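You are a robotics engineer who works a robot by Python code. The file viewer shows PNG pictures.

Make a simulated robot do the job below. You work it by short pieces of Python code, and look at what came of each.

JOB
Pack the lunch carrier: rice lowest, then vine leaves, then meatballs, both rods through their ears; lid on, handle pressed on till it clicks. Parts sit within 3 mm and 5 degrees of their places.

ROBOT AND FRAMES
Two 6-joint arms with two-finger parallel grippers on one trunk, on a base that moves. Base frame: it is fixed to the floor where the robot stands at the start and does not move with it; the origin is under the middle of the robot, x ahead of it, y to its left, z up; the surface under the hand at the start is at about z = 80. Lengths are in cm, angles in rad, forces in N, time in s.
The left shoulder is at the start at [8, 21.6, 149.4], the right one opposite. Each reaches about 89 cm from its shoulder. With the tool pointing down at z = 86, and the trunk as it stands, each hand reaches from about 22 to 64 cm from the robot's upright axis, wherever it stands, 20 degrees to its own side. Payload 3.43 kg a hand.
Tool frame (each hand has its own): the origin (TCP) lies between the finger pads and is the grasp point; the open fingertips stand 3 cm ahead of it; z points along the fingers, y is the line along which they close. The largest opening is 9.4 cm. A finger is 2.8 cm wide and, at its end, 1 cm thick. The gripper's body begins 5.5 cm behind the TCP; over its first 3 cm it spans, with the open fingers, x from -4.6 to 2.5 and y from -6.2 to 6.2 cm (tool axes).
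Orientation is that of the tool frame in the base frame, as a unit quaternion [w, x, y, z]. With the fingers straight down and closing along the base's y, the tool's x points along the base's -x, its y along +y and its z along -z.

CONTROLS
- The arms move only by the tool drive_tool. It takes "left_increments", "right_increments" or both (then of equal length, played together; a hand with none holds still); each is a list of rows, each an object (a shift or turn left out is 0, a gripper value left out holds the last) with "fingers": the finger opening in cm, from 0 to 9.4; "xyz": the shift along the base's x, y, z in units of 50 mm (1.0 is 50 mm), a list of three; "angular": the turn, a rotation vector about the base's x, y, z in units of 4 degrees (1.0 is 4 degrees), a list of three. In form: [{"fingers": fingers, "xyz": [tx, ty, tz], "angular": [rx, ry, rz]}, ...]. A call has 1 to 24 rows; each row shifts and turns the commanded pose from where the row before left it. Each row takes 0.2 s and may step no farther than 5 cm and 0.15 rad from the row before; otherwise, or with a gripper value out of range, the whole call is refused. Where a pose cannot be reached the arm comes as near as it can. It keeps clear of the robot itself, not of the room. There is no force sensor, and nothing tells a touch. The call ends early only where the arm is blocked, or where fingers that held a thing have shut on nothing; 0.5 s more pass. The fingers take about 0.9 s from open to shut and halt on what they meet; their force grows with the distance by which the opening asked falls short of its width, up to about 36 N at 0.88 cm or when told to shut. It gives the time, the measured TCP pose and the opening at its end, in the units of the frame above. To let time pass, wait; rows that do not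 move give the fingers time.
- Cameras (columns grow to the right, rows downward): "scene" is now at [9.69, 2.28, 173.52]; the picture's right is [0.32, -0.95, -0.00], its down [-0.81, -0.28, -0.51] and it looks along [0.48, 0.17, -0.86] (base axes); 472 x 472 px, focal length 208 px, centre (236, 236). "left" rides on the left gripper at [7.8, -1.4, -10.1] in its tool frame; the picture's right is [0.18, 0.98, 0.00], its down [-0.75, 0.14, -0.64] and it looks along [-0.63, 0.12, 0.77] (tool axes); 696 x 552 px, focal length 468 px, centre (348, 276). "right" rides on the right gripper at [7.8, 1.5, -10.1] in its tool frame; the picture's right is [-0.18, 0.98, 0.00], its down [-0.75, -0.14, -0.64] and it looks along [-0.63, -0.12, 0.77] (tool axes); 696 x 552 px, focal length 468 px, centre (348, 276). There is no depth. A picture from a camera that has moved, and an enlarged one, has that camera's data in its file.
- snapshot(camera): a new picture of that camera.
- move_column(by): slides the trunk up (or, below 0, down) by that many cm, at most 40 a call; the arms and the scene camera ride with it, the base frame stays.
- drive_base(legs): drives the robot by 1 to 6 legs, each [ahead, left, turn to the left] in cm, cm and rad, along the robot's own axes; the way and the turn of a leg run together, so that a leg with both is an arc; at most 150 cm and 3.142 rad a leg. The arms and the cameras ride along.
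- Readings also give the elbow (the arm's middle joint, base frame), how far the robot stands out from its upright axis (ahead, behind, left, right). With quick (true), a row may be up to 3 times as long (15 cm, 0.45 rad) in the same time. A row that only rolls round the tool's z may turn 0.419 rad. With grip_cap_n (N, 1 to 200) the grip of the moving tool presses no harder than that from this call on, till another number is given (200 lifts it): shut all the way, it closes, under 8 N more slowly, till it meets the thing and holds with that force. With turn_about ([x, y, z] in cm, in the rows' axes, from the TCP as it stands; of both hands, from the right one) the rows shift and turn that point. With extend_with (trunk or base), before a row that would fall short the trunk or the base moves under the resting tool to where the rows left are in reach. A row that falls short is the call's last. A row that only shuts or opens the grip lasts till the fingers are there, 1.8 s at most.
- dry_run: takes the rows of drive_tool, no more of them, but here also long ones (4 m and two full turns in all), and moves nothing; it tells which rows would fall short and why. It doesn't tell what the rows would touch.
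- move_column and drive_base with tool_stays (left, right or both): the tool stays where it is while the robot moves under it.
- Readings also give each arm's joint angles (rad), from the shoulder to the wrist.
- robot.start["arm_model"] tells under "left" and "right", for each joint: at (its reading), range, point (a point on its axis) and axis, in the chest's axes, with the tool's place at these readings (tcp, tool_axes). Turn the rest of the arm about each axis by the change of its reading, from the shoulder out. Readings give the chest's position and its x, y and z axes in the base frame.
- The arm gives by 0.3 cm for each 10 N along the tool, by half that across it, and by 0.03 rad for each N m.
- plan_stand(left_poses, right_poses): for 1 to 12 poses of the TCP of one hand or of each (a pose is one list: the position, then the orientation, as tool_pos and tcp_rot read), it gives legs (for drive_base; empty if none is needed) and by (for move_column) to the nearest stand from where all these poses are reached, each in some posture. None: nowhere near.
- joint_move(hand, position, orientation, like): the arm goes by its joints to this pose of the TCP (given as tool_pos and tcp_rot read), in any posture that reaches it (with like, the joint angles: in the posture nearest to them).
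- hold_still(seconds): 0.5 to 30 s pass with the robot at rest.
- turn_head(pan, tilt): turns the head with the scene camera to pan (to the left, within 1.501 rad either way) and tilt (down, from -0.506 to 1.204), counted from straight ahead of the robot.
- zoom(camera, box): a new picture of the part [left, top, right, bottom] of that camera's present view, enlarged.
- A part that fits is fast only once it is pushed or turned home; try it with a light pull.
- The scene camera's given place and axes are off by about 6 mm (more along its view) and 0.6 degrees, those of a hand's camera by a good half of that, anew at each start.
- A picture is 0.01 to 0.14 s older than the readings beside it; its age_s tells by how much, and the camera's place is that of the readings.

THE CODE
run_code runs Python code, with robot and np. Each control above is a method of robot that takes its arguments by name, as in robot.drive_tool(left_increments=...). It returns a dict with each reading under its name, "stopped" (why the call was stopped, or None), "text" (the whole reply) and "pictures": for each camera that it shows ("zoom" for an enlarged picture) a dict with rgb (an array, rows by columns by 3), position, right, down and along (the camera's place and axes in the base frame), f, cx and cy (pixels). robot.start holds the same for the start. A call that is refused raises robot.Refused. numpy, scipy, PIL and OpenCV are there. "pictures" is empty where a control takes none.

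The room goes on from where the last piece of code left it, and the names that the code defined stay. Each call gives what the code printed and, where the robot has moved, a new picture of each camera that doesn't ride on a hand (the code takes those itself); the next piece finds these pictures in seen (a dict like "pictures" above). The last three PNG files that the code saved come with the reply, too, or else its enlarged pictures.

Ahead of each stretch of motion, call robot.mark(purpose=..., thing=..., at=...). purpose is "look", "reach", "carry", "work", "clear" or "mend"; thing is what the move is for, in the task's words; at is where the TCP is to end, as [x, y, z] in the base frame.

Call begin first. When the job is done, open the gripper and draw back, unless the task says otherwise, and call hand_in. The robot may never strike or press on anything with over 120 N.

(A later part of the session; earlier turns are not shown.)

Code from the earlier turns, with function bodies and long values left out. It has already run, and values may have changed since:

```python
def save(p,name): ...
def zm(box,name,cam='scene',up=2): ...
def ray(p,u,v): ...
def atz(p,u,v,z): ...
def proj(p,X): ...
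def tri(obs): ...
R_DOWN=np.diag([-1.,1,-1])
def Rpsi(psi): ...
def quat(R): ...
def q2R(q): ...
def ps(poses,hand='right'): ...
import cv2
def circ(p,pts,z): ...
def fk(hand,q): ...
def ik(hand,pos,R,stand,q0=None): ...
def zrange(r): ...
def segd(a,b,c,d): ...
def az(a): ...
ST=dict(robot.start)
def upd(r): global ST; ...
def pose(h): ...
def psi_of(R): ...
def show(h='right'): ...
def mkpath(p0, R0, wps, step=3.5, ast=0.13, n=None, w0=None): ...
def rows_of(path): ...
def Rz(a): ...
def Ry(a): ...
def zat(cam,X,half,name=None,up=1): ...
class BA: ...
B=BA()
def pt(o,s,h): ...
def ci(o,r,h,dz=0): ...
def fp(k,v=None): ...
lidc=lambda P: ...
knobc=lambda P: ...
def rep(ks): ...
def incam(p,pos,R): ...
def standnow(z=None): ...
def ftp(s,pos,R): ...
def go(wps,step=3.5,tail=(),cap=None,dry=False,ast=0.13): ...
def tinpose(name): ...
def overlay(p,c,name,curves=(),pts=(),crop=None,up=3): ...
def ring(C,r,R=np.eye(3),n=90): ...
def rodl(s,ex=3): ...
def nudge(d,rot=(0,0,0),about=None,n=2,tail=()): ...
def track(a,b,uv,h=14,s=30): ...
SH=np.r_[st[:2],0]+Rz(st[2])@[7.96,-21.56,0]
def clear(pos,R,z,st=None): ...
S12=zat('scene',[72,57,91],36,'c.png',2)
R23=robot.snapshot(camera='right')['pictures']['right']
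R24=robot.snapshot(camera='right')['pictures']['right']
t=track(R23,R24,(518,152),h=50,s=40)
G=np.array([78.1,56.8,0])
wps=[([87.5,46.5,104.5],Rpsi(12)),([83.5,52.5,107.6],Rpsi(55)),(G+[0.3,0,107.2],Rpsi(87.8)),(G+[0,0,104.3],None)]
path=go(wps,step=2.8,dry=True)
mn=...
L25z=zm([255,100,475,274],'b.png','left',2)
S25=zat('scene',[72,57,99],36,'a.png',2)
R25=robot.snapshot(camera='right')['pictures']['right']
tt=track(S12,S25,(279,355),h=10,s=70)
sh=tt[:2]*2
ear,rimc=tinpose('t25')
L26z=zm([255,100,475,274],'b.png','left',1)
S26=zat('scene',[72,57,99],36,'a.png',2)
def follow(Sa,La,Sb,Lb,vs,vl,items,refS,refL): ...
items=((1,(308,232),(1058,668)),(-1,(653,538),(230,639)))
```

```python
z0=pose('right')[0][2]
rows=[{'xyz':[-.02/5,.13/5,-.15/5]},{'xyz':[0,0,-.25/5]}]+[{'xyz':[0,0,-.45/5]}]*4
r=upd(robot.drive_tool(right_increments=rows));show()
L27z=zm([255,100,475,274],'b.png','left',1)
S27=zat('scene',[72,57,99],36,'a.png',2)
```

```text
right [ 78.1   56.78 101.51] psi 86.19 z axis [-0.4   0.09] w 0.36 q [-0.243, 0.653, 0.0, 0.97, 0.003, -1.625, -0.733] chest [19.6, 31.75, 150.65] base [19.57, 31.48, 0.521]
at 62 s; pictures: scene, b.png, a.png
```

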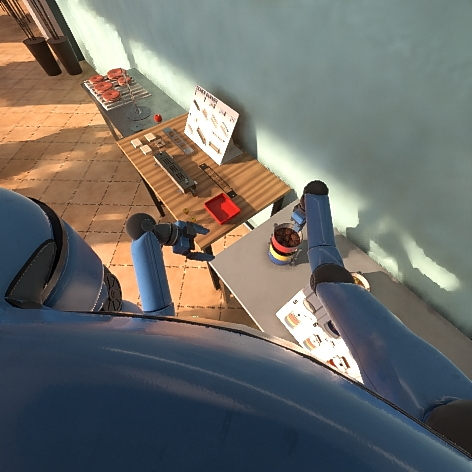

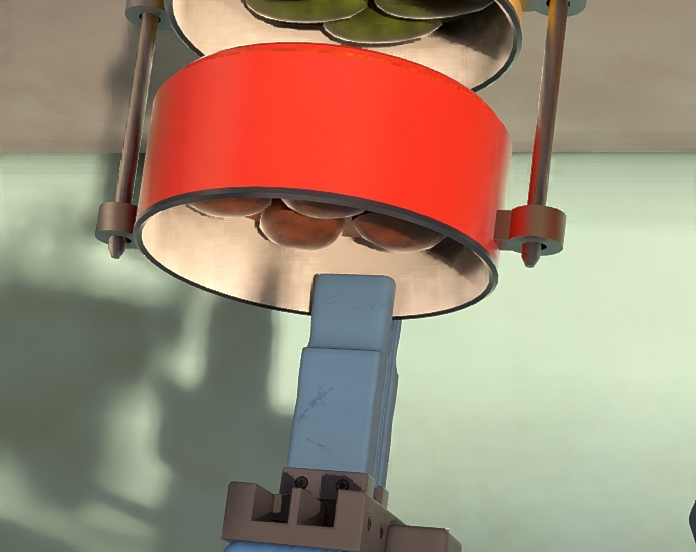

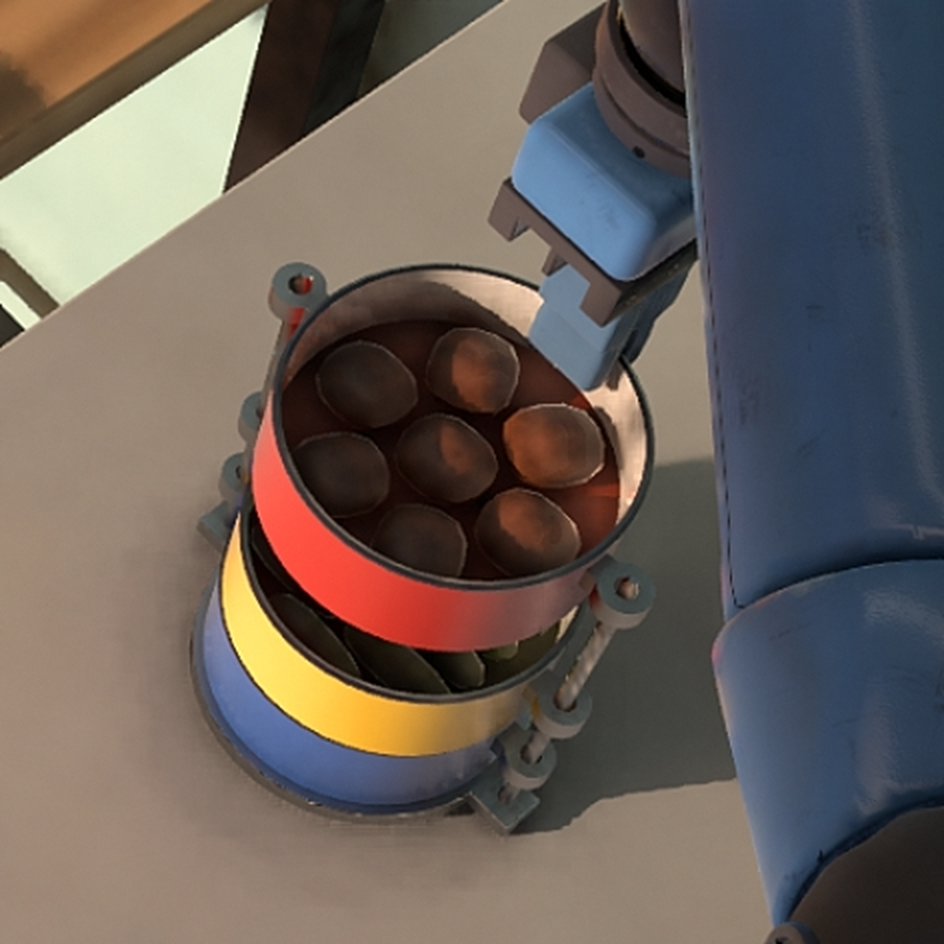

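```python
rows=[{'xyz':[0,0,-d/5]} for d in (.6,1,1,.6,.3)]
r=upd(robot.drive_tool(right_increments=rows));show()
L28z=zm([260,15,480,189],'b.png','left',2);pose28=pose('right')
S28=zat('scene',[72,57,94],36,'a.png',2)
```

```text
right [78.12 56.59 98.29] psi 86.11 z axis [-0.56  0.26] w 0.36 q [-0.239, 0.67, 0.0, 0.836, 0.01, -1.508, -0.737] chest [19.59, 31.7, 150.65] base [19.57, 31.48, 0.521]
at 64 s; pictures: scene, b.png, a.png
```

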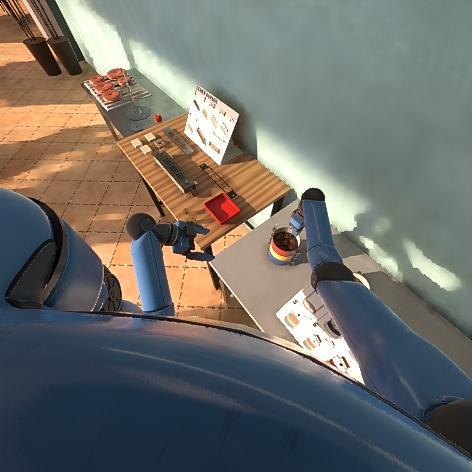

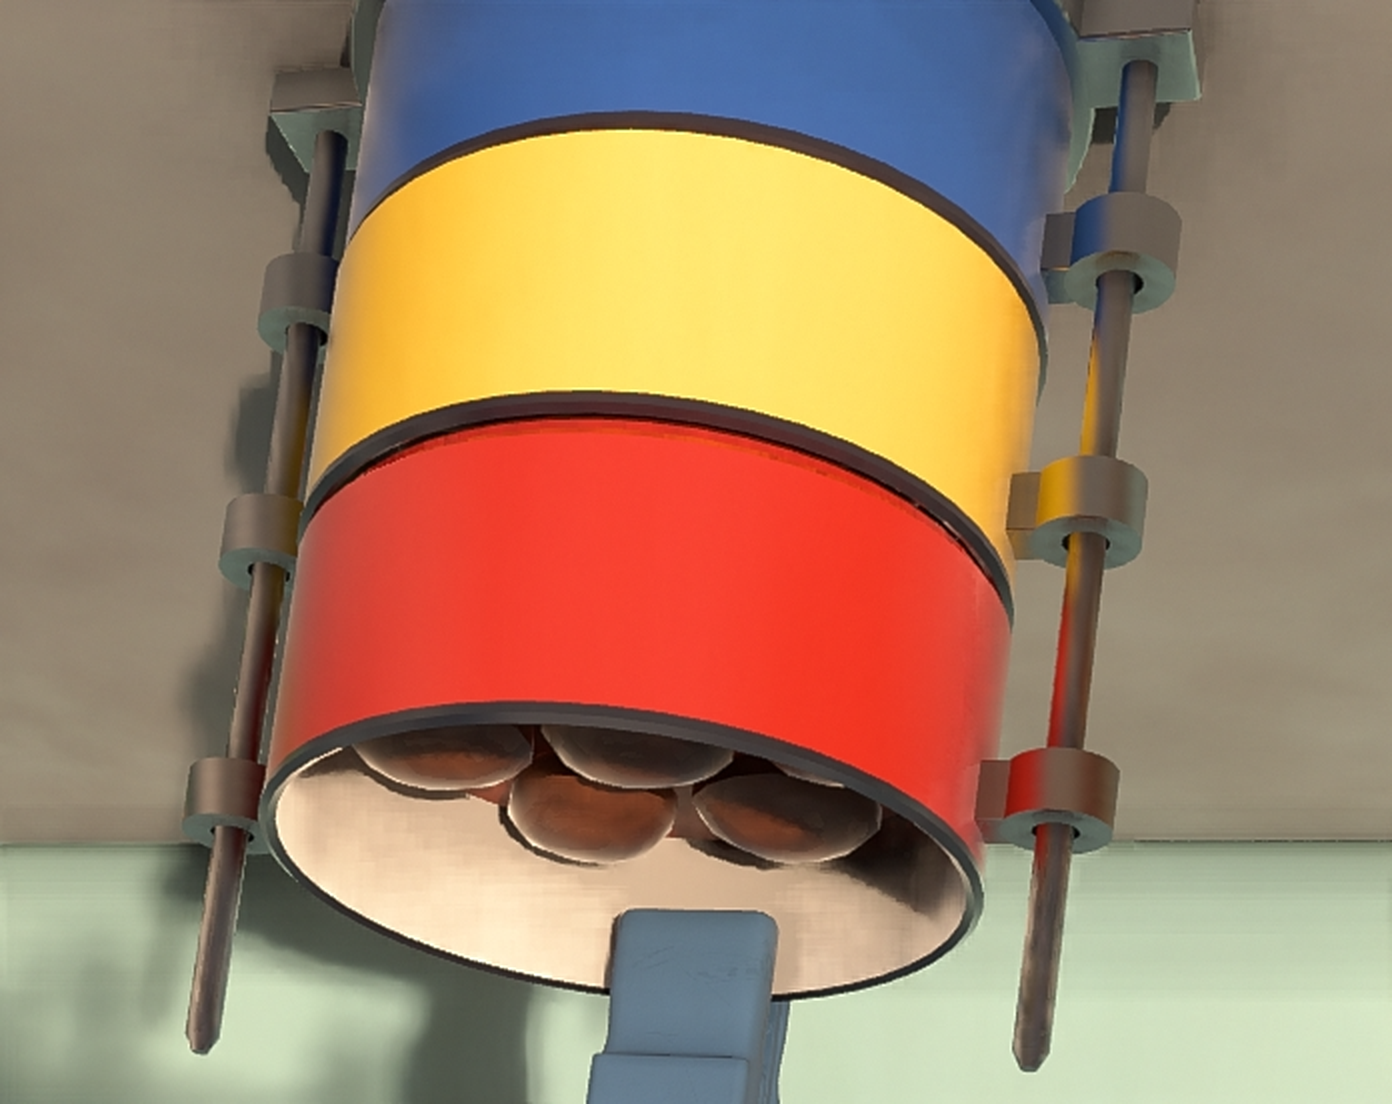

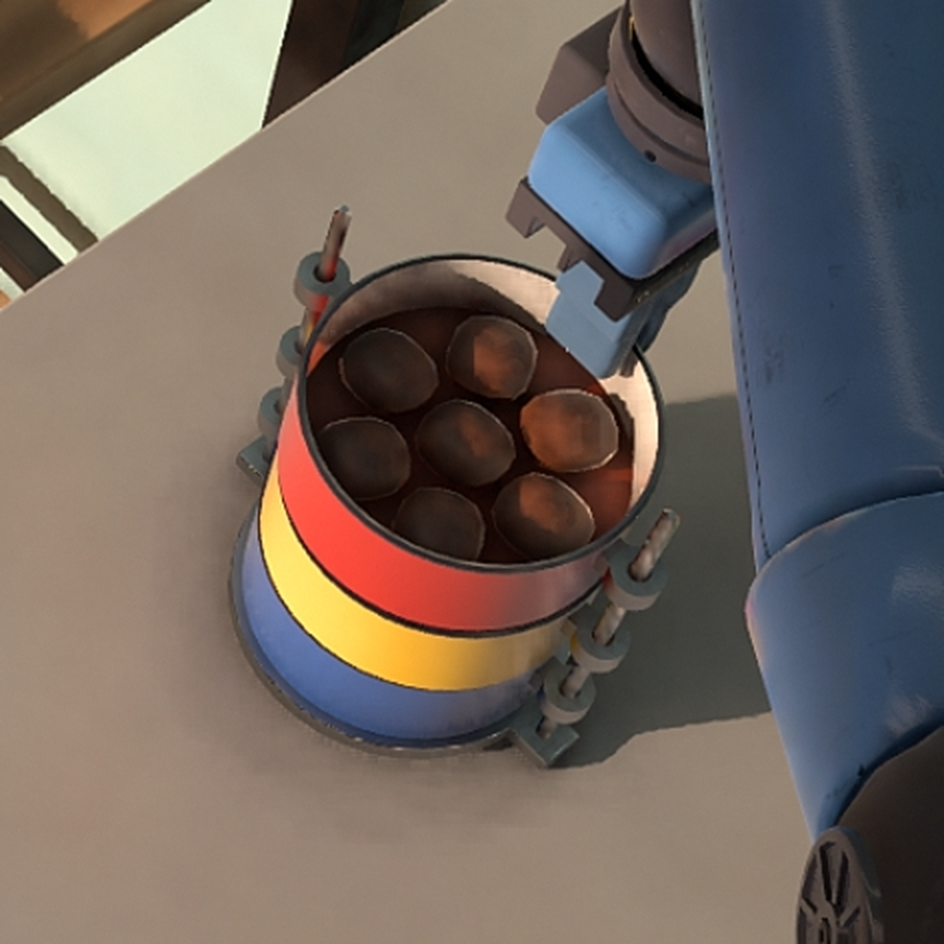

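```python
tt=track(S12,S28,(136,44),h=16,s=70);print(tt);sh=tt[:2]*2
B.add('t28',[72,57,96,87,0,0],[5,5,5,10,5,5]);ear,rimc=tinpose('t28')
B.add('ty',[72,57,91,87,0,0],[5,5,5,10,.1,.1]);eary,rimy=tinpose('ty')
B.add('tb',[72,57,86.5,87,0,0],[.1,.1,5,1,.1,.1]);earb,rimb=tinpose('tb')
B.ob(L28z,'left','L28',[('p',pt('frame',1,'hr'),(1031,1069)),('p',pt('frame',-1,'hr'),(200,1051)),('p',pt('frame',1,'hf'),(1141,70)),('p',pt('frame',-1,'hf'),(332,139)),('p',ear(1),(1055,831)),('p',ear(-1),(232,833)),
   ('p',eary(1),(1086,543)),('p',eary(-1),(269,570)),('p',earb(1),(1120,283)),('p',earb(-1),(307,331)),('c',rimc,[(260,815),(983,890),(790,1003),(450,962)])],2)
B.ob(L25z,'left','L25',[('c',rimy,[(329,15),(1045,75),(765,219),(500,172)])],2)
B.ob(S25,'scene','S25',[('c',rimy,[(240,530),(440,703),(589,590),(300,645)])],2)
B.ob(S28,'scene','S28',[('p',pt('frame',1,'hr'),np.array((357,169))+sh),('p',pt('frame',-1,'hr'),np.array((685,475))+sh),('p',pt('frame',-1,'hf'),np.array((560,690))+sh),('c',rimc,[(460,253),(298,385),(666,435),(505,573)])],2)
B.solve();rep(['t28','ty','tb','frame','hr','zt'])
```

```text
[-6.85 19.94  0.99]
cost 76.3 n 596 [('L0', 1.7), ('S2', 1.3), ('R2', 3.7), ('L0', 1.6), ('R2', 2.2), ('S0', 0.9), ('L2', 1.7), ('S2', 1.0), ('S2', 0.4), ('S2', 0.5), ('S0', 0.8), ('S0', 0.7), ('S0', 0.1), ('R1', 0.5), ('R1', 0.0), ('L1', 0.2), ('R2tool', 0.8), ('L2', 0.8), ('L7', 1.5), ('S7', 1.1), ('R7', 1.2), ('R12', 2.5), ('L17', 1.0), ('S17', 0.6), ('S12', 0.6), ('R17', 1.6), ('L25', 0.5), ('S25', 0.7), ('L28', 0.7), ('L25', 0.9), ('S25', 1.4), ('S28', 0.7)]
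t28 [72.111, 57.065, 95.838, 87.788, 0.129, -0.696] +- [0.11 0.08 0.11 0.65 0.31 0.61]
ty [72.194, 57.007, 90.955, 87.458, -0.008, -0.006] +- [0.1  0.08 0.11 0.41 0.1  0.1 ]
tb [72.085, 57.11, 86.516, 87.373, 0.015, -0.001] +- [0.09 0.07 0.11 0.35 0.1  0.1 ]
frame [72.102, 57.072, 87.689] +- [0.07 0.07 0.14]
hr [17.354] +- [0.08]
zt [82.4] +- [0.12]
at 64 s; pictures: none, as the robot has not moved
```

```python
rows=[{'xyz':[.05/5,-.02/5,.28/5]},{'xyz':[.06/5,-.03/5,0]},{'xyz':[0,0,-.28/5]},{'xyz':[0,0,-.28/5]}]
r=upd(robot.drive_tool(right_increments=rows));show()
L29z=zm([260,15,480,189],'b.png','left',2);pose29=pose('right')
S29=zat('scene',[72,57,94],36,'a.png',2)
for uv in ((548,408),(100,408),(300,400),(560,262),(590,22)): print(uv,track(L28z,L29z,uv))
print(track(S28,S29,(232,220),h=40),track(S28,S29,(275,374),h=10))
```

```text
right [78.22 56.74 97.88] psi 86.19 z axis [-0.4   0.09] w 0.36 q [-0.241, 0.675, 0.0, 0.813, 0.005, -1.494, -0.737] chest [19.58, 31.75, 150.65] base [19.57, 31.48, 0.521]
(548, 408) [ -0.22 -11.77   0.93]
(100, 408) [ 0.91 -9.52  0.91]
(300, 400) [ -0.59 -10.12   0.96]
(560, 262) [-0.67  0.64  0.96]
(590, 22) [-0.72  0.41  0.85]
[0.41 2.56 0.96] [0.17 0.06 0.93]
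at 65 s; pictures: scene, b.png, a.png
```

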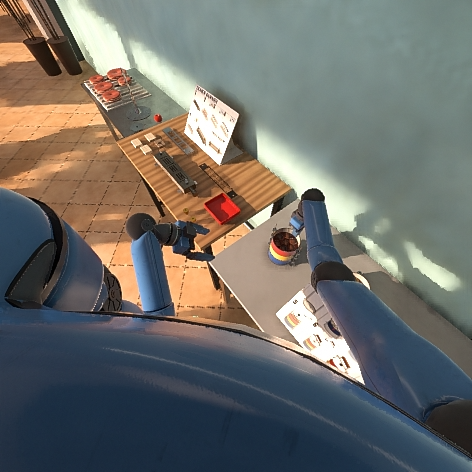

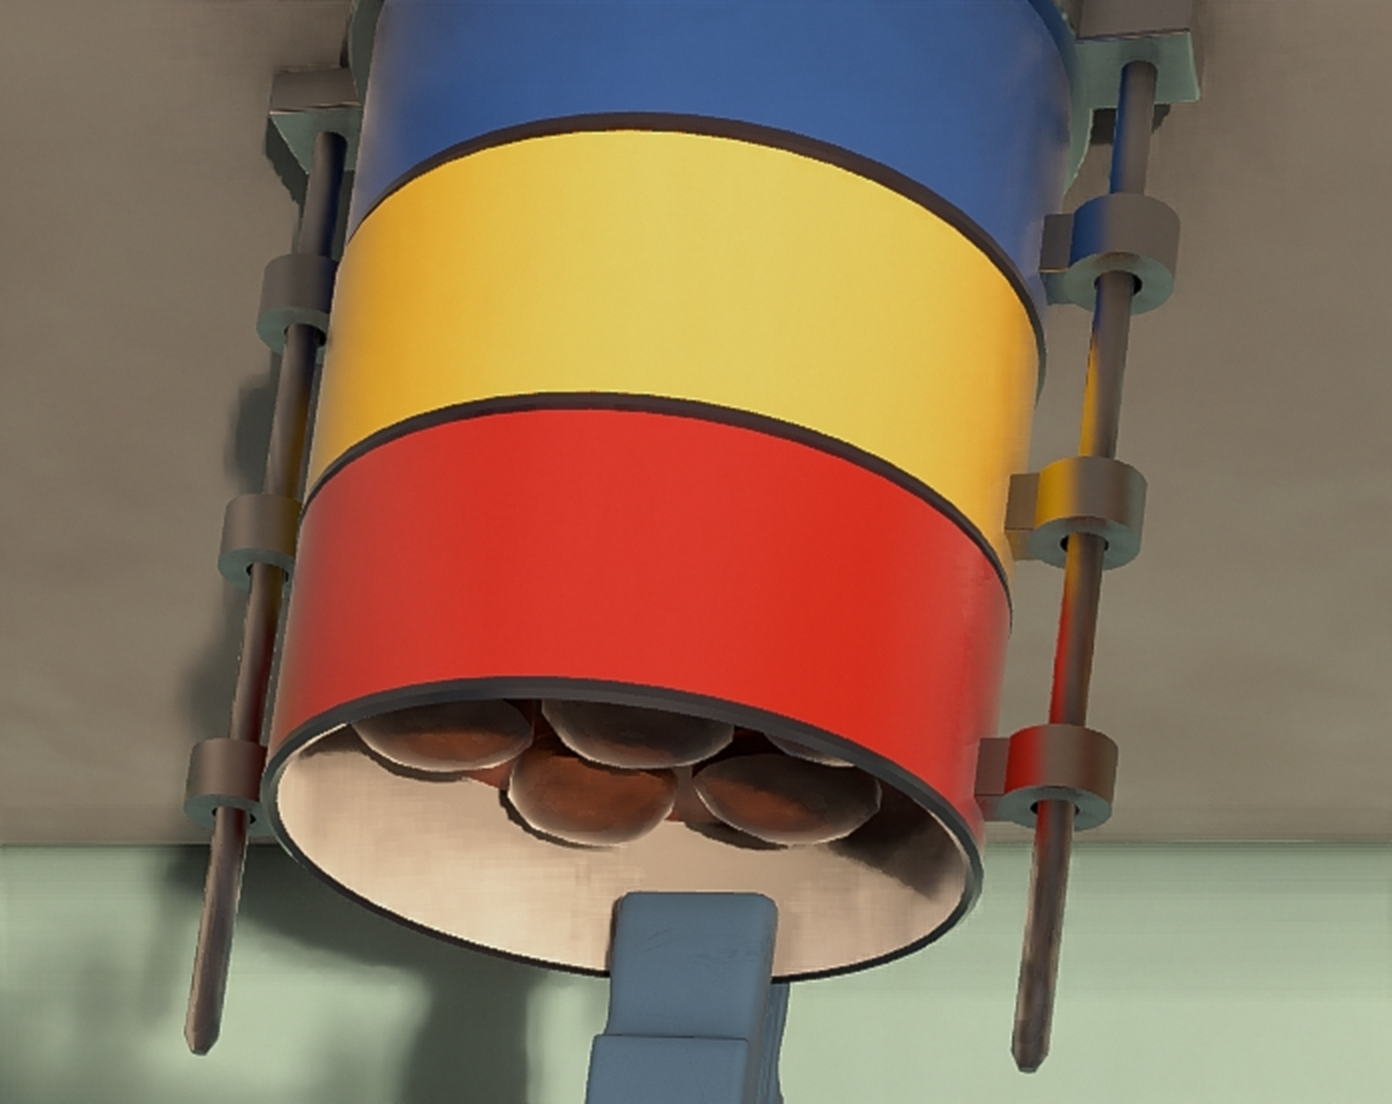

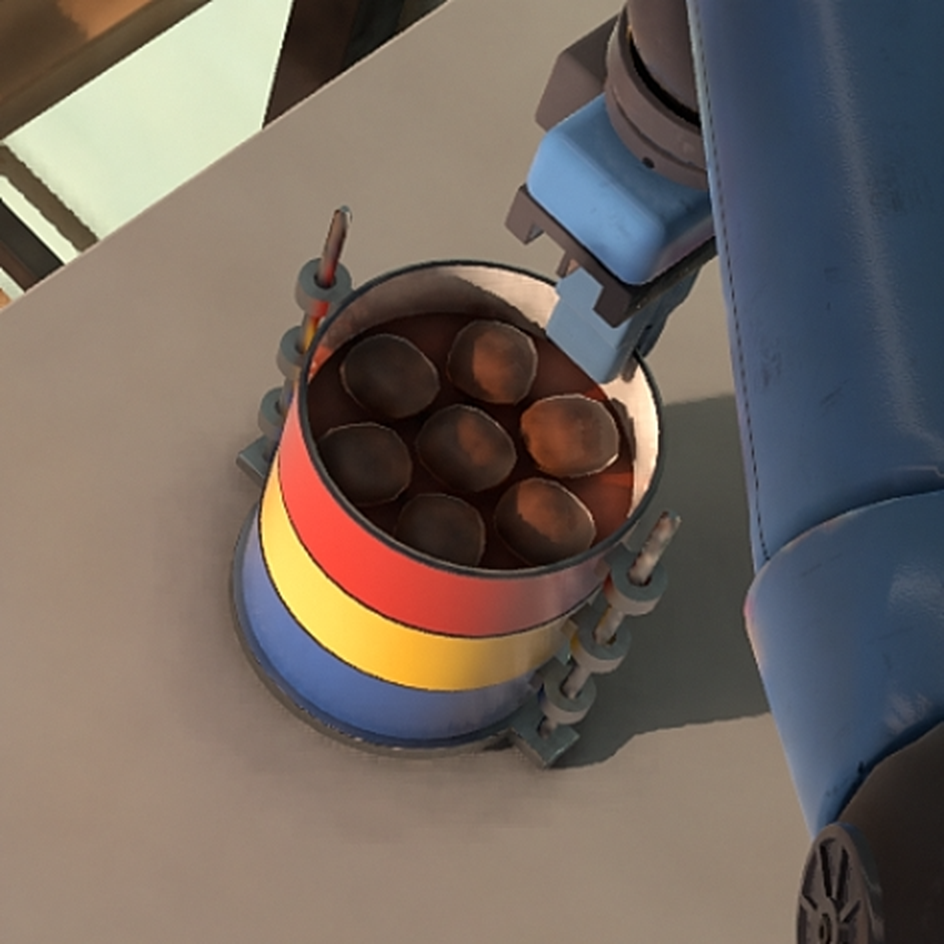

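```python
robot.mark(purpose='clear',thing='meatballs tin',at=[78.5,56.5,101.5])
r=upd(robot.drive_tool(right_increments=[{'fingers':2.2}]));show()
L30z=zm([260,15,480,189],'b.png','left',1)
S30=zat('scene',[72,57,94],36)
for uv in ((548,398),(100,398),(300,390),(560,262)): print(uv,track(L29z,L30z,uv))
rep(['lid'])
lc=B.P['lid'];a_=np.degrees(np.arctan2(*(lc[:2]-SH[:2])[::-1]));print(a_)
for tau in (0,4,7,10,13):
    Rl=Rz(a_)@Ry(tau)@R_DOWN;tip=np.r_[lc[:2],83.55]
    print(tau,Rl[:,2],[clear(tip-3*Rl[:,2]+[0,0,dz],Rl,150.65) for dz in (0,4)])
pLid3=zat('scene',[81,6,84],30,'a.png',2)
```

```text
right [78.27 56.78 97.85] psi 86.19 z axis [-0.4   0.09] w 2.16 q [-0.241, 0.679, 0.0, 0.808, 0.005, -1.489, -0.737] chest [19.58, 31.75, 150.65] base [19.57, 31.48, 0.521]
(548, 398) [ 1.04 -0.04  0.98]
(100, 398) [0.67 0.13 0.92]
(300, 390) [0.75 0.07 0.98]
(560, 262) [0.38 0.2  0.97]
lid [81.091, 5.666, 0.498, 6.001, 2.784, 1.146] +- [0.2  0.12 0.27 0.06 0.3  0.06]
-14.646269772524429
0 [ 0.  0. -1.] ['err 0.00 q4 1.03 q6 -1.35 q7 -0.00 forearm 2.5 elbow 14.5', 'err 0.00 q4 1.21 q6 -1.50 q7 -0.00 forearm 3.7 elbow 15.2']
4 [-0.07  0.02 -1.  ] ['err 0.00 q4 0.93 q6 -1.39 q7 -0.00 forearm 3.5 elbow 13.7', 'err 0.00 q4 1.13 q6 -1.54 q7 -0.00 forearm 4.3 elbow 14.2']
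7 [-0.12  0.03 -0.99] ['err 0.00 q4 0.85 q6 -1.41 q7 -0.00 forearm 4.4 elbow 13.4', 'err 0.00 q4 1.06 q6 -1.57 q7 -0.00 forearm 4.9 elbow 13.7']
10 [-0.17  0.04 -0.98] ['err 0.00 q4 0.74 q6 -1.41 q7 -0.00 forearm 5.6 elbow 13.4', 'err 0.00 q4 0.98 q6 -1.59 q7 -0.00 forearm 5.6 elbow 13.4']
13 [-0.22  0.06 -0.97] ['err 0.00 q4 0.60 q6 -1.40 q7 -0.00 forearm 7.2 elbow 14.1', 'err 0.00 q4 0.89 q6 -1.60 q7 -0.00 forearm 6.5 elbow 13.4']
at 65 s; pictures: scene, b.png, x.png, a.png
```

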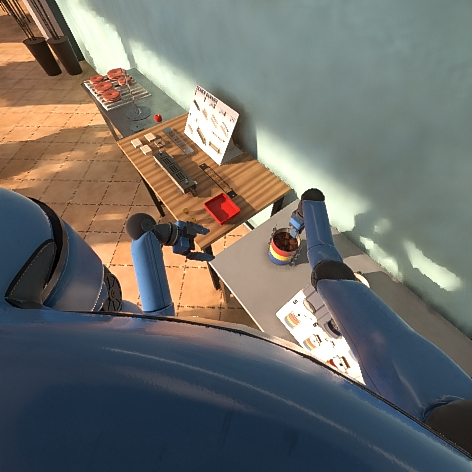

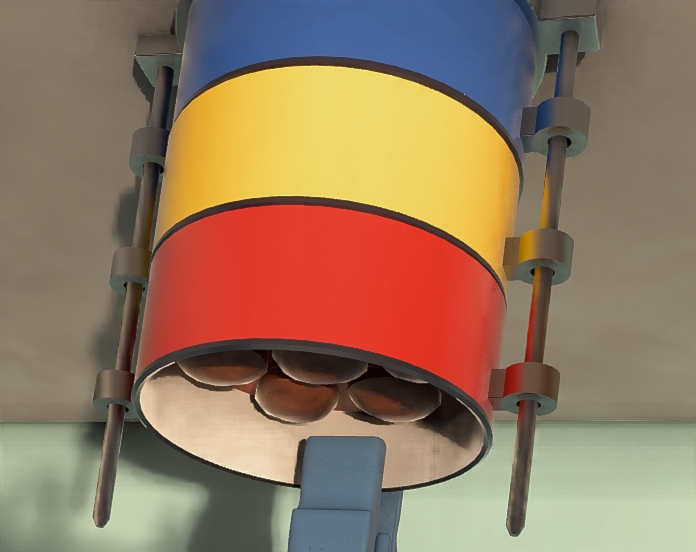

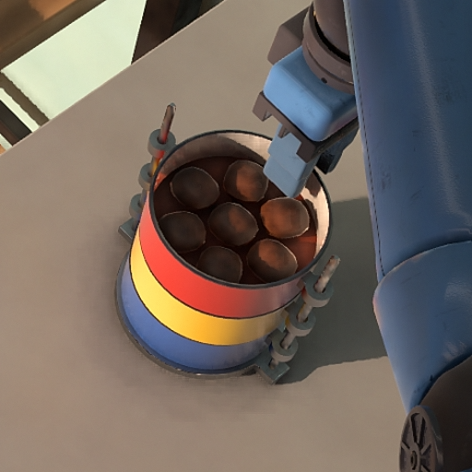

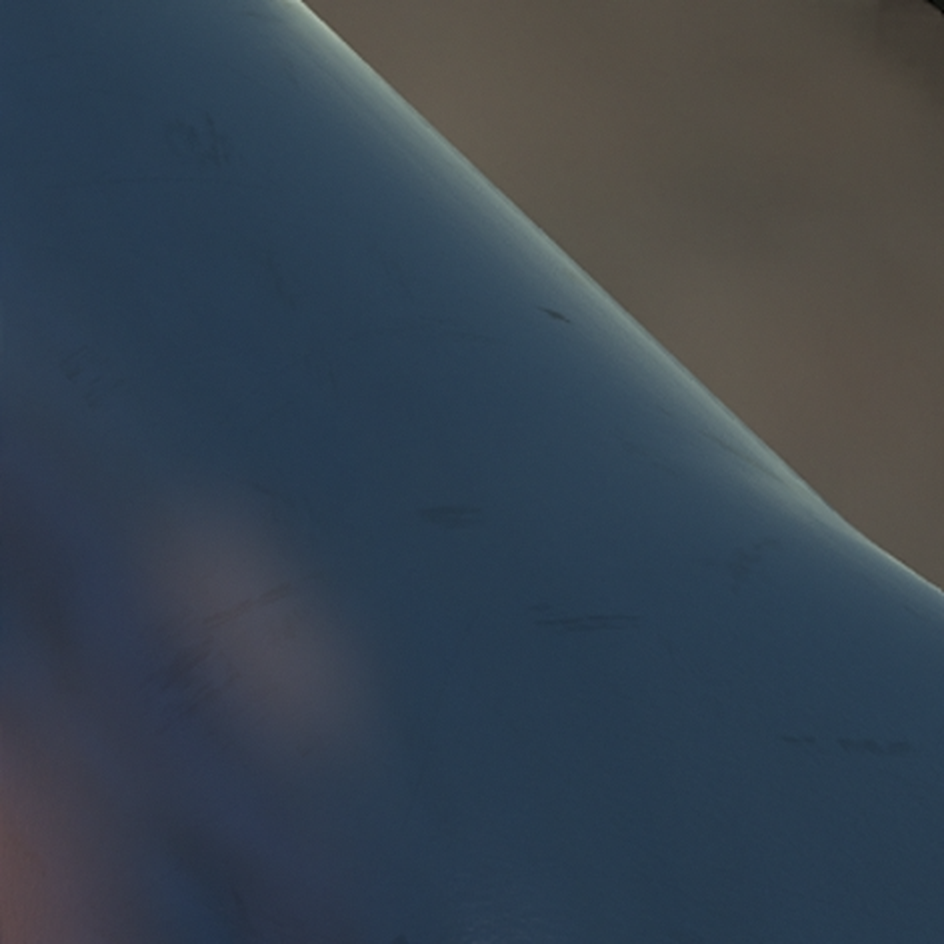

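```python
Rl=Rz(a_)@Ry(15)@R_DOWN;tip=np.r_[lc[:2],83.6];gl=tip-3*Rl[:,2];out=az(a_)
for dz,do in ((0,0),(1.5,0),(2.5,.4),(4,1.5),(8,3)): print(dz,do,clear(gl+[0,0,dz]+do*out,Rl,150.65))
p,R=pose('right')
def Rt(psi,tau): return Rz(psi)@Ry(tau)@R_DOWN
wps=[(p+[0.2,0,3.3],R,2.2),([84,48,101.5],Rt(66,0),3),([88,30,98],Rt(25,4),4.4),(gl+[0,0,4.5]+1.7*out,Rl,4.4)]
path=go(wps,step=3.7,dry=True)
for p_,R_,_ in path[::2]+path[-1:]: print(p_,clear(p_,R_,150.65))
```

```text
0 0 err 0.00 q4 0.47 q6 -1.37 q7 -0.00 forearm 8.9 elbow 15.3
1.5 0 err 0.00 q4 0.64 q6 -1.48 q7 -0.00 forearm 7.8 elbow 14.2
2.5 0.4 err 0.00 q4 0.68 q6 -1.52 q7 -0.00 forearm 7.9 elbow 14.1
4 1.5 err 0.00 q4 0.69 q6 -1.55 q7 -0.00 forearm 8.9 elbow 14.5
8 3 err 0.00 q4 0.82 q6 -1.68 q7 -0.00 forearm 9.9 elbow 14.6
19 every row is in reach
[78.27 56.78 97.85] err 0.00 q4 0.79 q6 -1.48 q7 -0.74 forearm 12.4 elbow 18.5
[ 78.56  56.73 101.19] err 0.00 q4 0.93 q6 -1.60 q7 -0.72 forearm 13.0 elbow 18.3
[ 82.62  50.85 101.48] err 0.00 q4 0.99 q6 -1.63 q7 -0.61 forearm 12.0 elbow 16.9
[ 85.25  44.34 101.26] err 0.00 q4 1.06 q6 -1.67 q7 -0.49 forearm 11.1 elbow 15.6
[ 86.99  38.22 100.06] err 0.00 q4 1.06 q6 -1.67 q7 -0.35 forearm 10.4 elbow 14.8
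[87.94 31.96 98.47] err 0.00 q4 1.05 q6 -1.66 q7 -0.22 forearm 9.6 elbow 14.2
[87.87 25.53 96.94] err 0.00 q4 1.02 q6 -1.66 q7 -0.14 forearm 9.0 elbow 13.8
[87.18 18.96 95.2 ] err 0.00 q4 0.96 q6 -1.66 q7 -0.09 forearm 8.8 elbow 13.6
[85.8  12.25 93.26] err 0.00 q4 0.87 q6 -1.63 q7 -0.04 forearm 8.7 elbow 13.8
[83.94  6.25 91.39] err 0.00 q4 0.74 q6 -1.58 q7 -0.01 forearm 8.9 elbow 14.3
[83.49  5.04 91.  ] err 0.00 q4 0.71 q6 -1.57 q7 -0.00 forearm 9.0 elbow 14.5
at 65 s; pictures: scene
```

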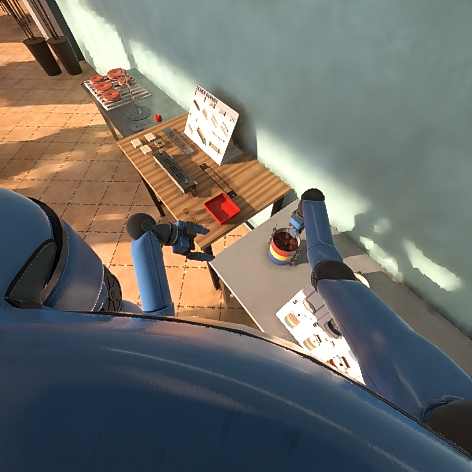

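```python
robot.mark(purpose='reach',thing='lid',at=gl.tolist())
r=go(wps,step=3.7)
R31=robot.snapshot(camera='right')['pictures']['right'];save(R31,'a.png');pose31=pose('right')
S31=zat('scene',[72,57,94],36,'b.png',2)
L31z=zm([260,15,480,189],'c.png','left',2)
```

```text
right [83.46  4.87 90.79] psi -14.59 z axis [-14.19   3.65] w 4.34 q [0.785, 0.592, 0.0, 0.71, -0.003, -1.56, -0.002] chest [19.55, 31.69, 150.65] base [19.57, 31.48, 0.521]
at 70 s; pictures: scene, a.png, b.png, c.png
```

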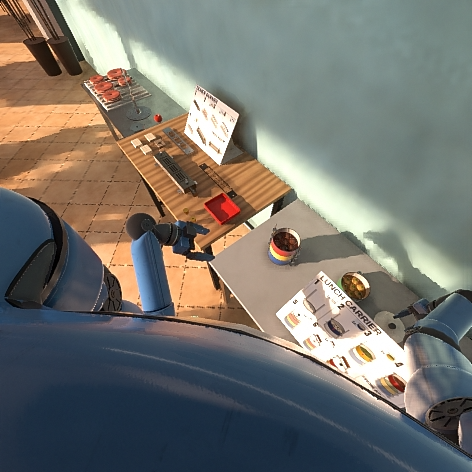

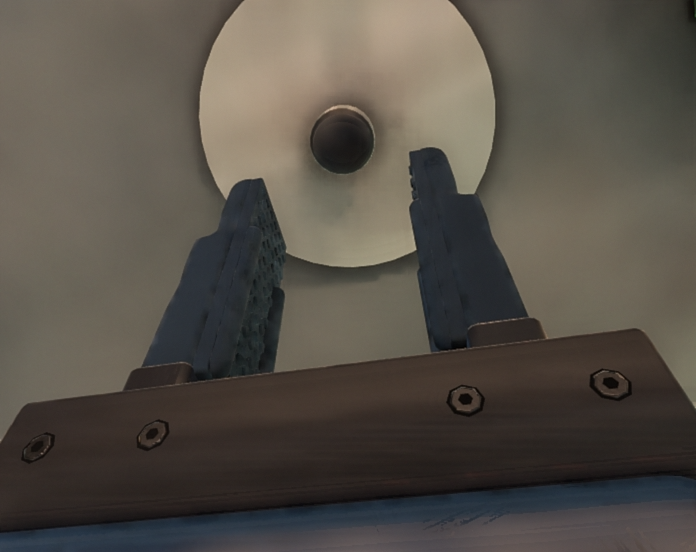

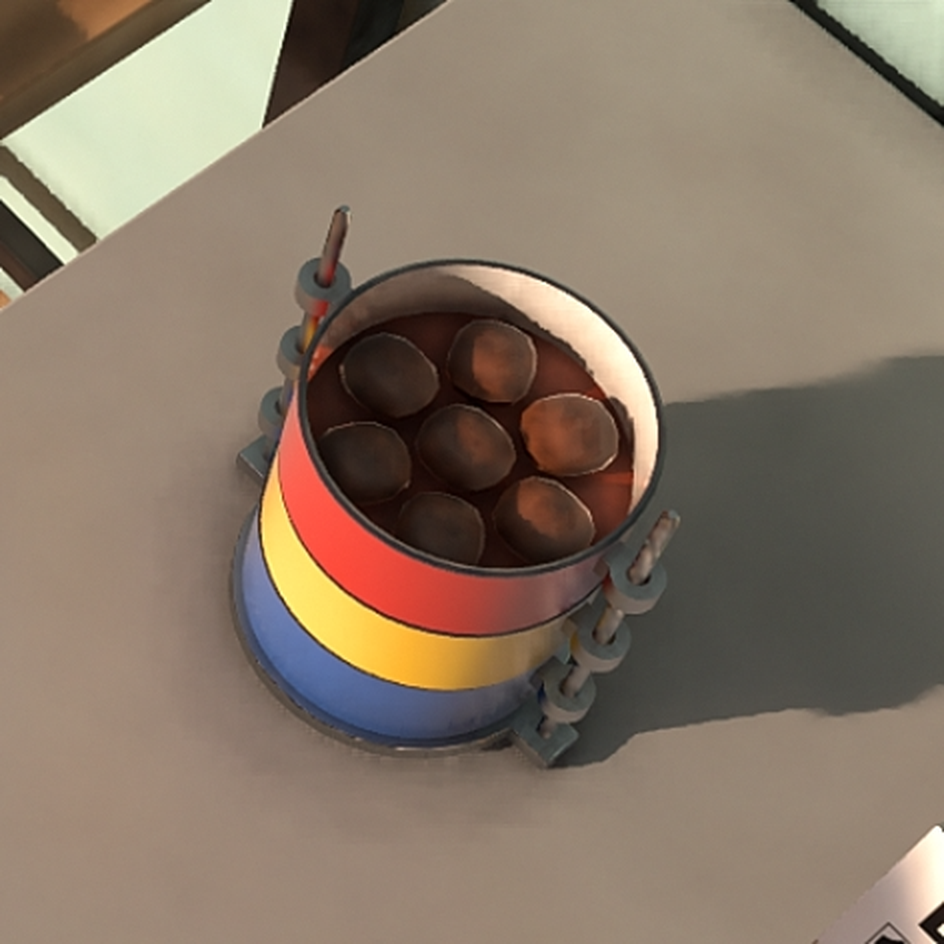

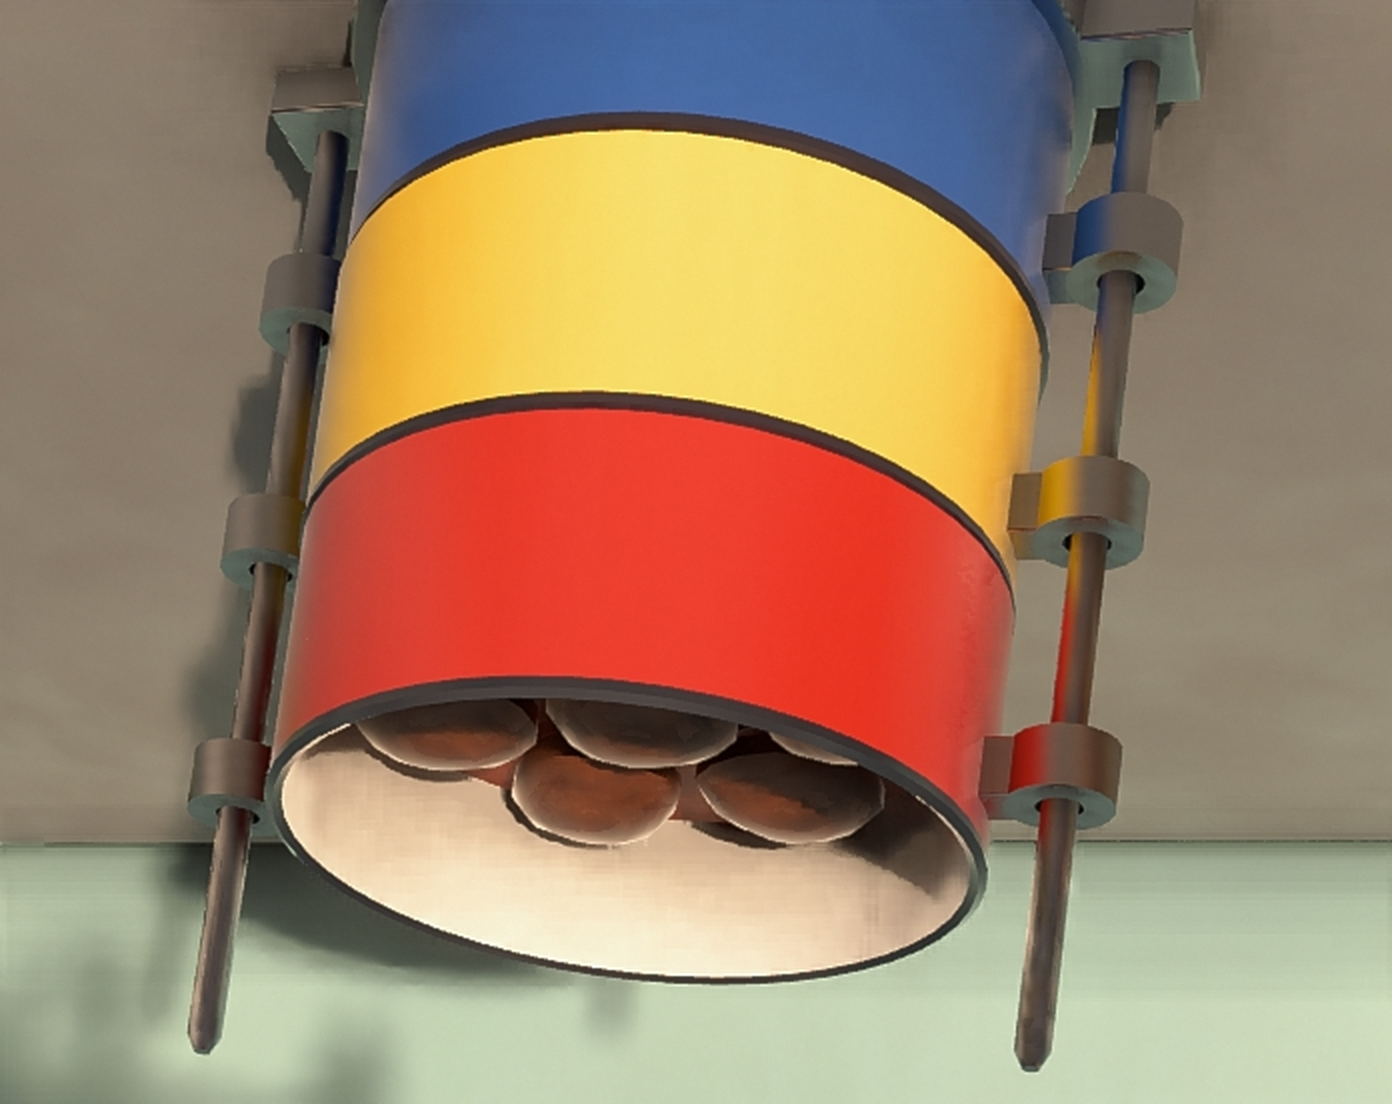

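```python
def edgepts(p,c,C,rad,Rm=np.eye(3),angs=range(0,360,10),w=7,sign=None,minc=3):
    g=cv2.GaussianBlur(p['rgb'].astype(np.float32),(0,0),.8);out=[];H,W=g.shape[:2]
    from scipy.ndimage import map_coordinates
    for a in angs:
        X=C+Rm@az(a)*rad;u=proj(c,X);t=proj(c,C+Rm@az(a+1)*rad)-u;n=np.array([t[1],-t[0]]);n/=np.linalg.norm(n)
        if n@(u-proj(c,C))<0:n=-n
        s=np.arange(-w,w+.01,.25);P=u+s[:,None]*n
        if P.min()<1 or P[:,0].max()>W-1 or P[:,1].max()>H-1: continue
        v=np.stack([map_coordinates(g[...,k],[P[:,1]-.5,P[:,0]-.5],order=3) for k in range(3)],1)
        d=np.gradient(v,axis=0)*4;m=np.linalg.norm(d,axis=1) if sign is None else sign*d.mean(1)
        i=m.argmax()
        if m[i]>minc and 0<i<len(s)-1: out.append(P[i])
    return np.array(out)
cR=B.cam(R31,'right',None)
ep=edgepts(R31,cR,*lidc(B.P),sign=-1,w=9);ep=np.array([e for e in ep if not((e[1]>185) and not(295<e[0]<408))]);print(len(ep))
B.ob(R31,'right','R31',[('c',lidc,ep),('c',knobc,[(310,141),(343,175),(375,143),(342,109)])])
B.solve();rep(['lid','zt'])
overlay(R31,B.cam(R31,'right','R31'),'a.png',[ring(*lidc(B.P)),ring(*knobc(B.P),n=24)],crop=(170,0,530,300))
```

```text
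14
cost 79.6 n 620 [('L0', 1.7), ('S2', 1.3), ('R2', 3.8), ('L0', 1.7), ('R2', 2.2), ('S0', 0.9), ('L2', 1.7), ('S2', 1.0), ('S2', 0.4), ('S2', 0.5), ('S0', 0.8), ('S0', 0.8), ('S0', 0.2), ('R1', 0.6), ('R1', 0.1), ('L1', 0.2), ('R2tool', 0.7), ('L2', 0.7), ('L7', 1.5), ('S7', 1.1), ('R7', 1.2), ('R12', 2.6), ('L17', 1.0), ('S17', 0.6), ('S12', 0.7), ('R17', 1.7), ('L25', 0.5), ('S25', 0.7), ('L28', 0.8), ('L25', 0.9), ('S25', 1.3), ('S28', 0.7), ('R31', 0.6)]
lid [81.269, 5.483, 0.312, 6.014, 2.545, 1.18] +- [0.1  0.08 0.19 0.05 0.21 0.03]
zt [82.379] +- [0.12]
at 70 s; pictures: a.png
```

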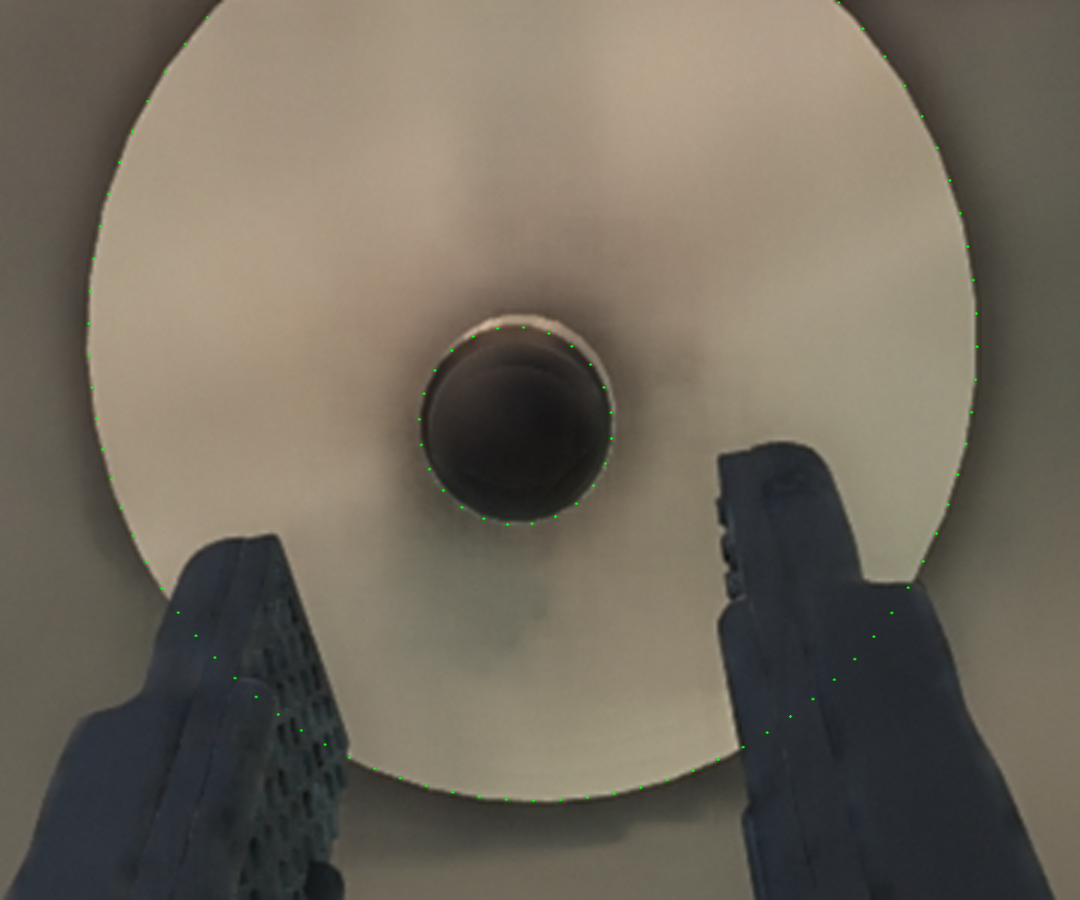

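```python
cc,er=circ(cR,ep,82.7);print(cc,er)
gl=np.r_[cc[:2],84.3]-2.22*Rl[:,2];print(gl)
r=go([(gl+[0,0,2.2]+.25*out,None,4.3),(gl,None,4.0)],step=1.6)
R32=robot.snapshot(camera='right')['pictures']['right'];pose32=pose('right')
overlay(R32,B.cam(R32,'right',None),'a.png',[ring(*lidc(B.P)),ring(*knobc(B.P),n=24)],crop=(120,0,580,380),up=2)
```

```text
[81.3   5.27  6.02] 0.016892622281051928
[81.85  5.13 86.44]
right [81.72  5.23 86.36] psi -14.57 z axis [-14.32   3.55] w 4.06 q [0.787, 0.632, 0.0, 0.483, -0.003, -1.377, -0.003] chest [19.61, 31.7, 150.65] base [19.57, 31.48, 0.521]
at 71 s; pictures: scene, a.png
```

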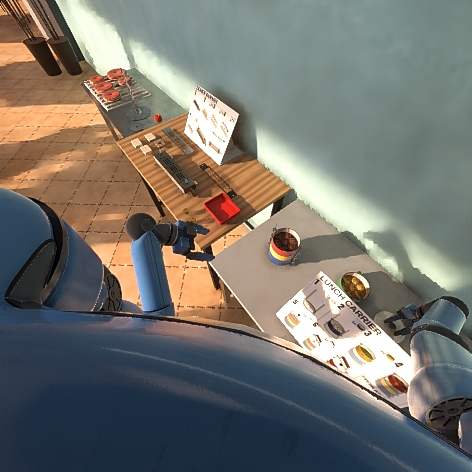

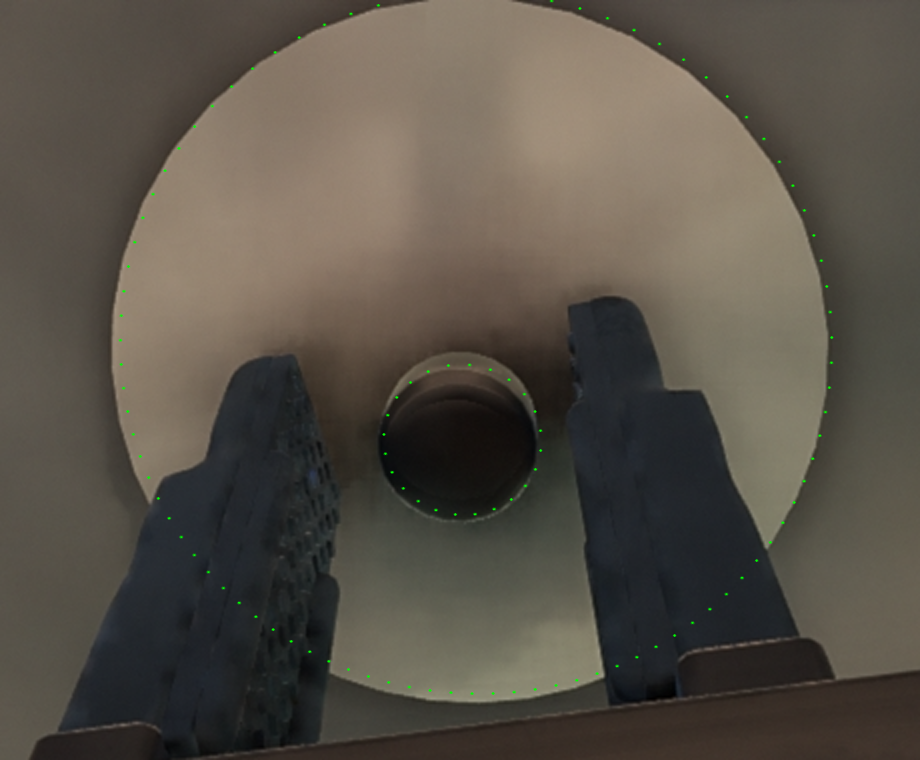

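```python
r=upd(robot.drive_tool(right_increments=[{'fingers':0}],grip_cap_n=22));show()
R33=robot.snapshot(camera='right')['pictures']['right'];pose33=pose('right')
assert 1.8<ST['right_width']<2.6
p,R=pose('right');Gl=np.array([72.2+.45,57.05-.12,99.95])
robot.mark(purpose='carry',thing='lid',at=Gl.tolist())
wps=[(p+[0,0,3]+.7*out,None),([86,13,96],None),([86,32,103],None),([79,50,106],None),(Gl+[0.8,-.3,5.6],None),(Gl+[0,0,1.6],None)]
path=go(wps,step=3.6,dry=True)
for p_,R_,_ in path[::2]+path[-1:]: print(p_,clear(p_,R_,150.65))
mn=99
for p_,R_,_ in path:
    for s_ in (1,-1):
        tip=pt('frame',s_,'hr')(B.P);cen=p_-[.45,-.12,0]
        if p_[2]-4.4<tip[2]+.5: mn=min(mn,np.linalg.norm((cen-tip)[:2]))
print(mn);save(R33,'a.png')
```

```text
right [81.74  5.14 86.61] psi -14.57 z axis [-14.32   3.55] w 2.31 q [0.787, 0.628, 0.0, 0.49, -0.005, -1.381, -0.003] chest [19.54, 31.72, 150.65] base [19.57, 31.48, 0.521]
20 every row is in reach
[81.74  5.14 86.61] err 0.00 q4 0.49 q6 -1.38 q7 -0.00 forearm 8.7 elbow 15.2
[82.69  5.07 90.31] err 0.00 q4 0.73 q6 -1.56 q7 -0.00 forearm 8.2 elbow 14.1
[85.6  10.58 94.75] err 0.00 q4 0.86 q6 -1.70 q7 0.11 forearm 9.6 elbow 14.2
[86.   17.06 98.01] err 0.00 q4 1.01 q6 -1.82 q7 0.24 forearm 9.4 elbow 13.8
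[ 86.    24.03 100.73] err 0.00 q4 1.09 q6 -1.89 q7 0.38 forearm 9.8 elbow 13.9
[ 86.    31.11 102.79] err 0.00 q4 1.09 q6 -1.91 q7 0.52 forearm 10.8 elbow 14.6
[ 84.93  38.01 104.36] err 0.00 q4 1.08 q6 -1.92 q7 0.65 forearm 11.7 elbow 15.5
[ 81.89  44.86 105.61] err 0.00 q4 1.11 q6 -1.93 q7 0.79 forearm 12.1 elbow 16.0
[ 78.18  51.27 105.99] err 0.00 q4 1.11 q6 -1.91 q7 0.93 forearm 12.8 elbow 16.8
[ 73.43  56.64 105.54] err 0.00 q4 1.11 q6 -1.88 q7 1.06 forearm 13.2 elbow 17.6
[ 72.65  56.93 101.55] err 0.00 q4 1.01 q6 -1.76 q7 1.04 forearm 12.1 elbow 17.6
[ 72.65  56.93 101.55] err 0.00 q4 1.01 q6 -1.76 q7 1.04 forearm 12.1 elbow 17.6
7.175313863409762
at 73 s; pictures: scene, a.png
```

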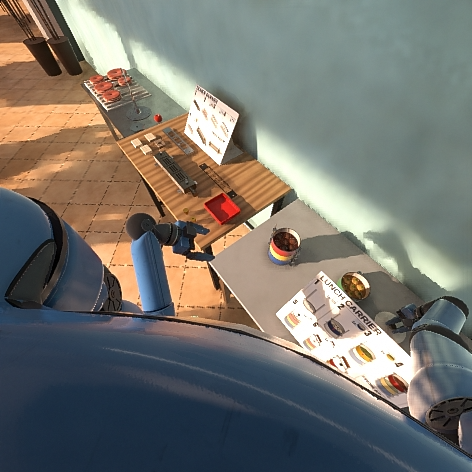

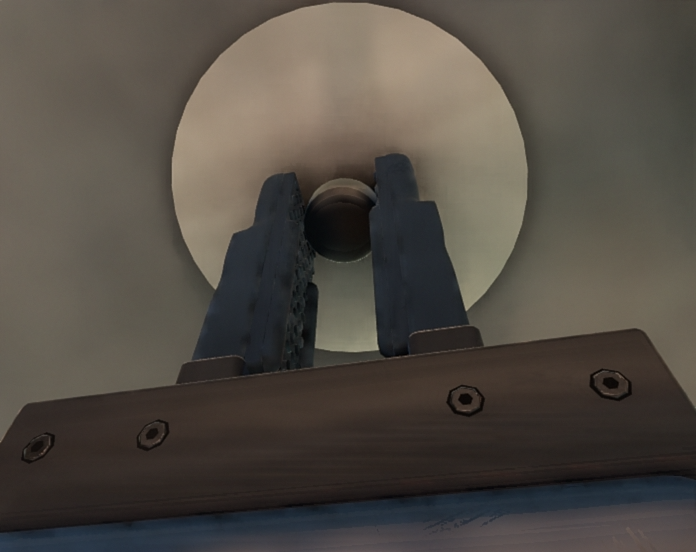

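```python
r=go(wps,step=3.6)
R34=robot.snapshot(camera='right')['pictures']['right'];save(R34,'a.png');pose34=pose('right')
S34=zat('scene',[72,57,94],36,'b.png',2)
L34z=zm([260,60,480,234],'c.png','left',2)
```

```text
right [ 73.    57.   101.42] psi -14.58 z axis [-14.44   3.57] w 2.31 q [-0.232, 0.623, 0.0, 0.997, 0.223, -1.756, 1.04] chest [19.59, 31.75, 150.65] base [19.57, 31.48, 0.521]
at 77 s; pictures: scene, a.png, b.png, c.png
```

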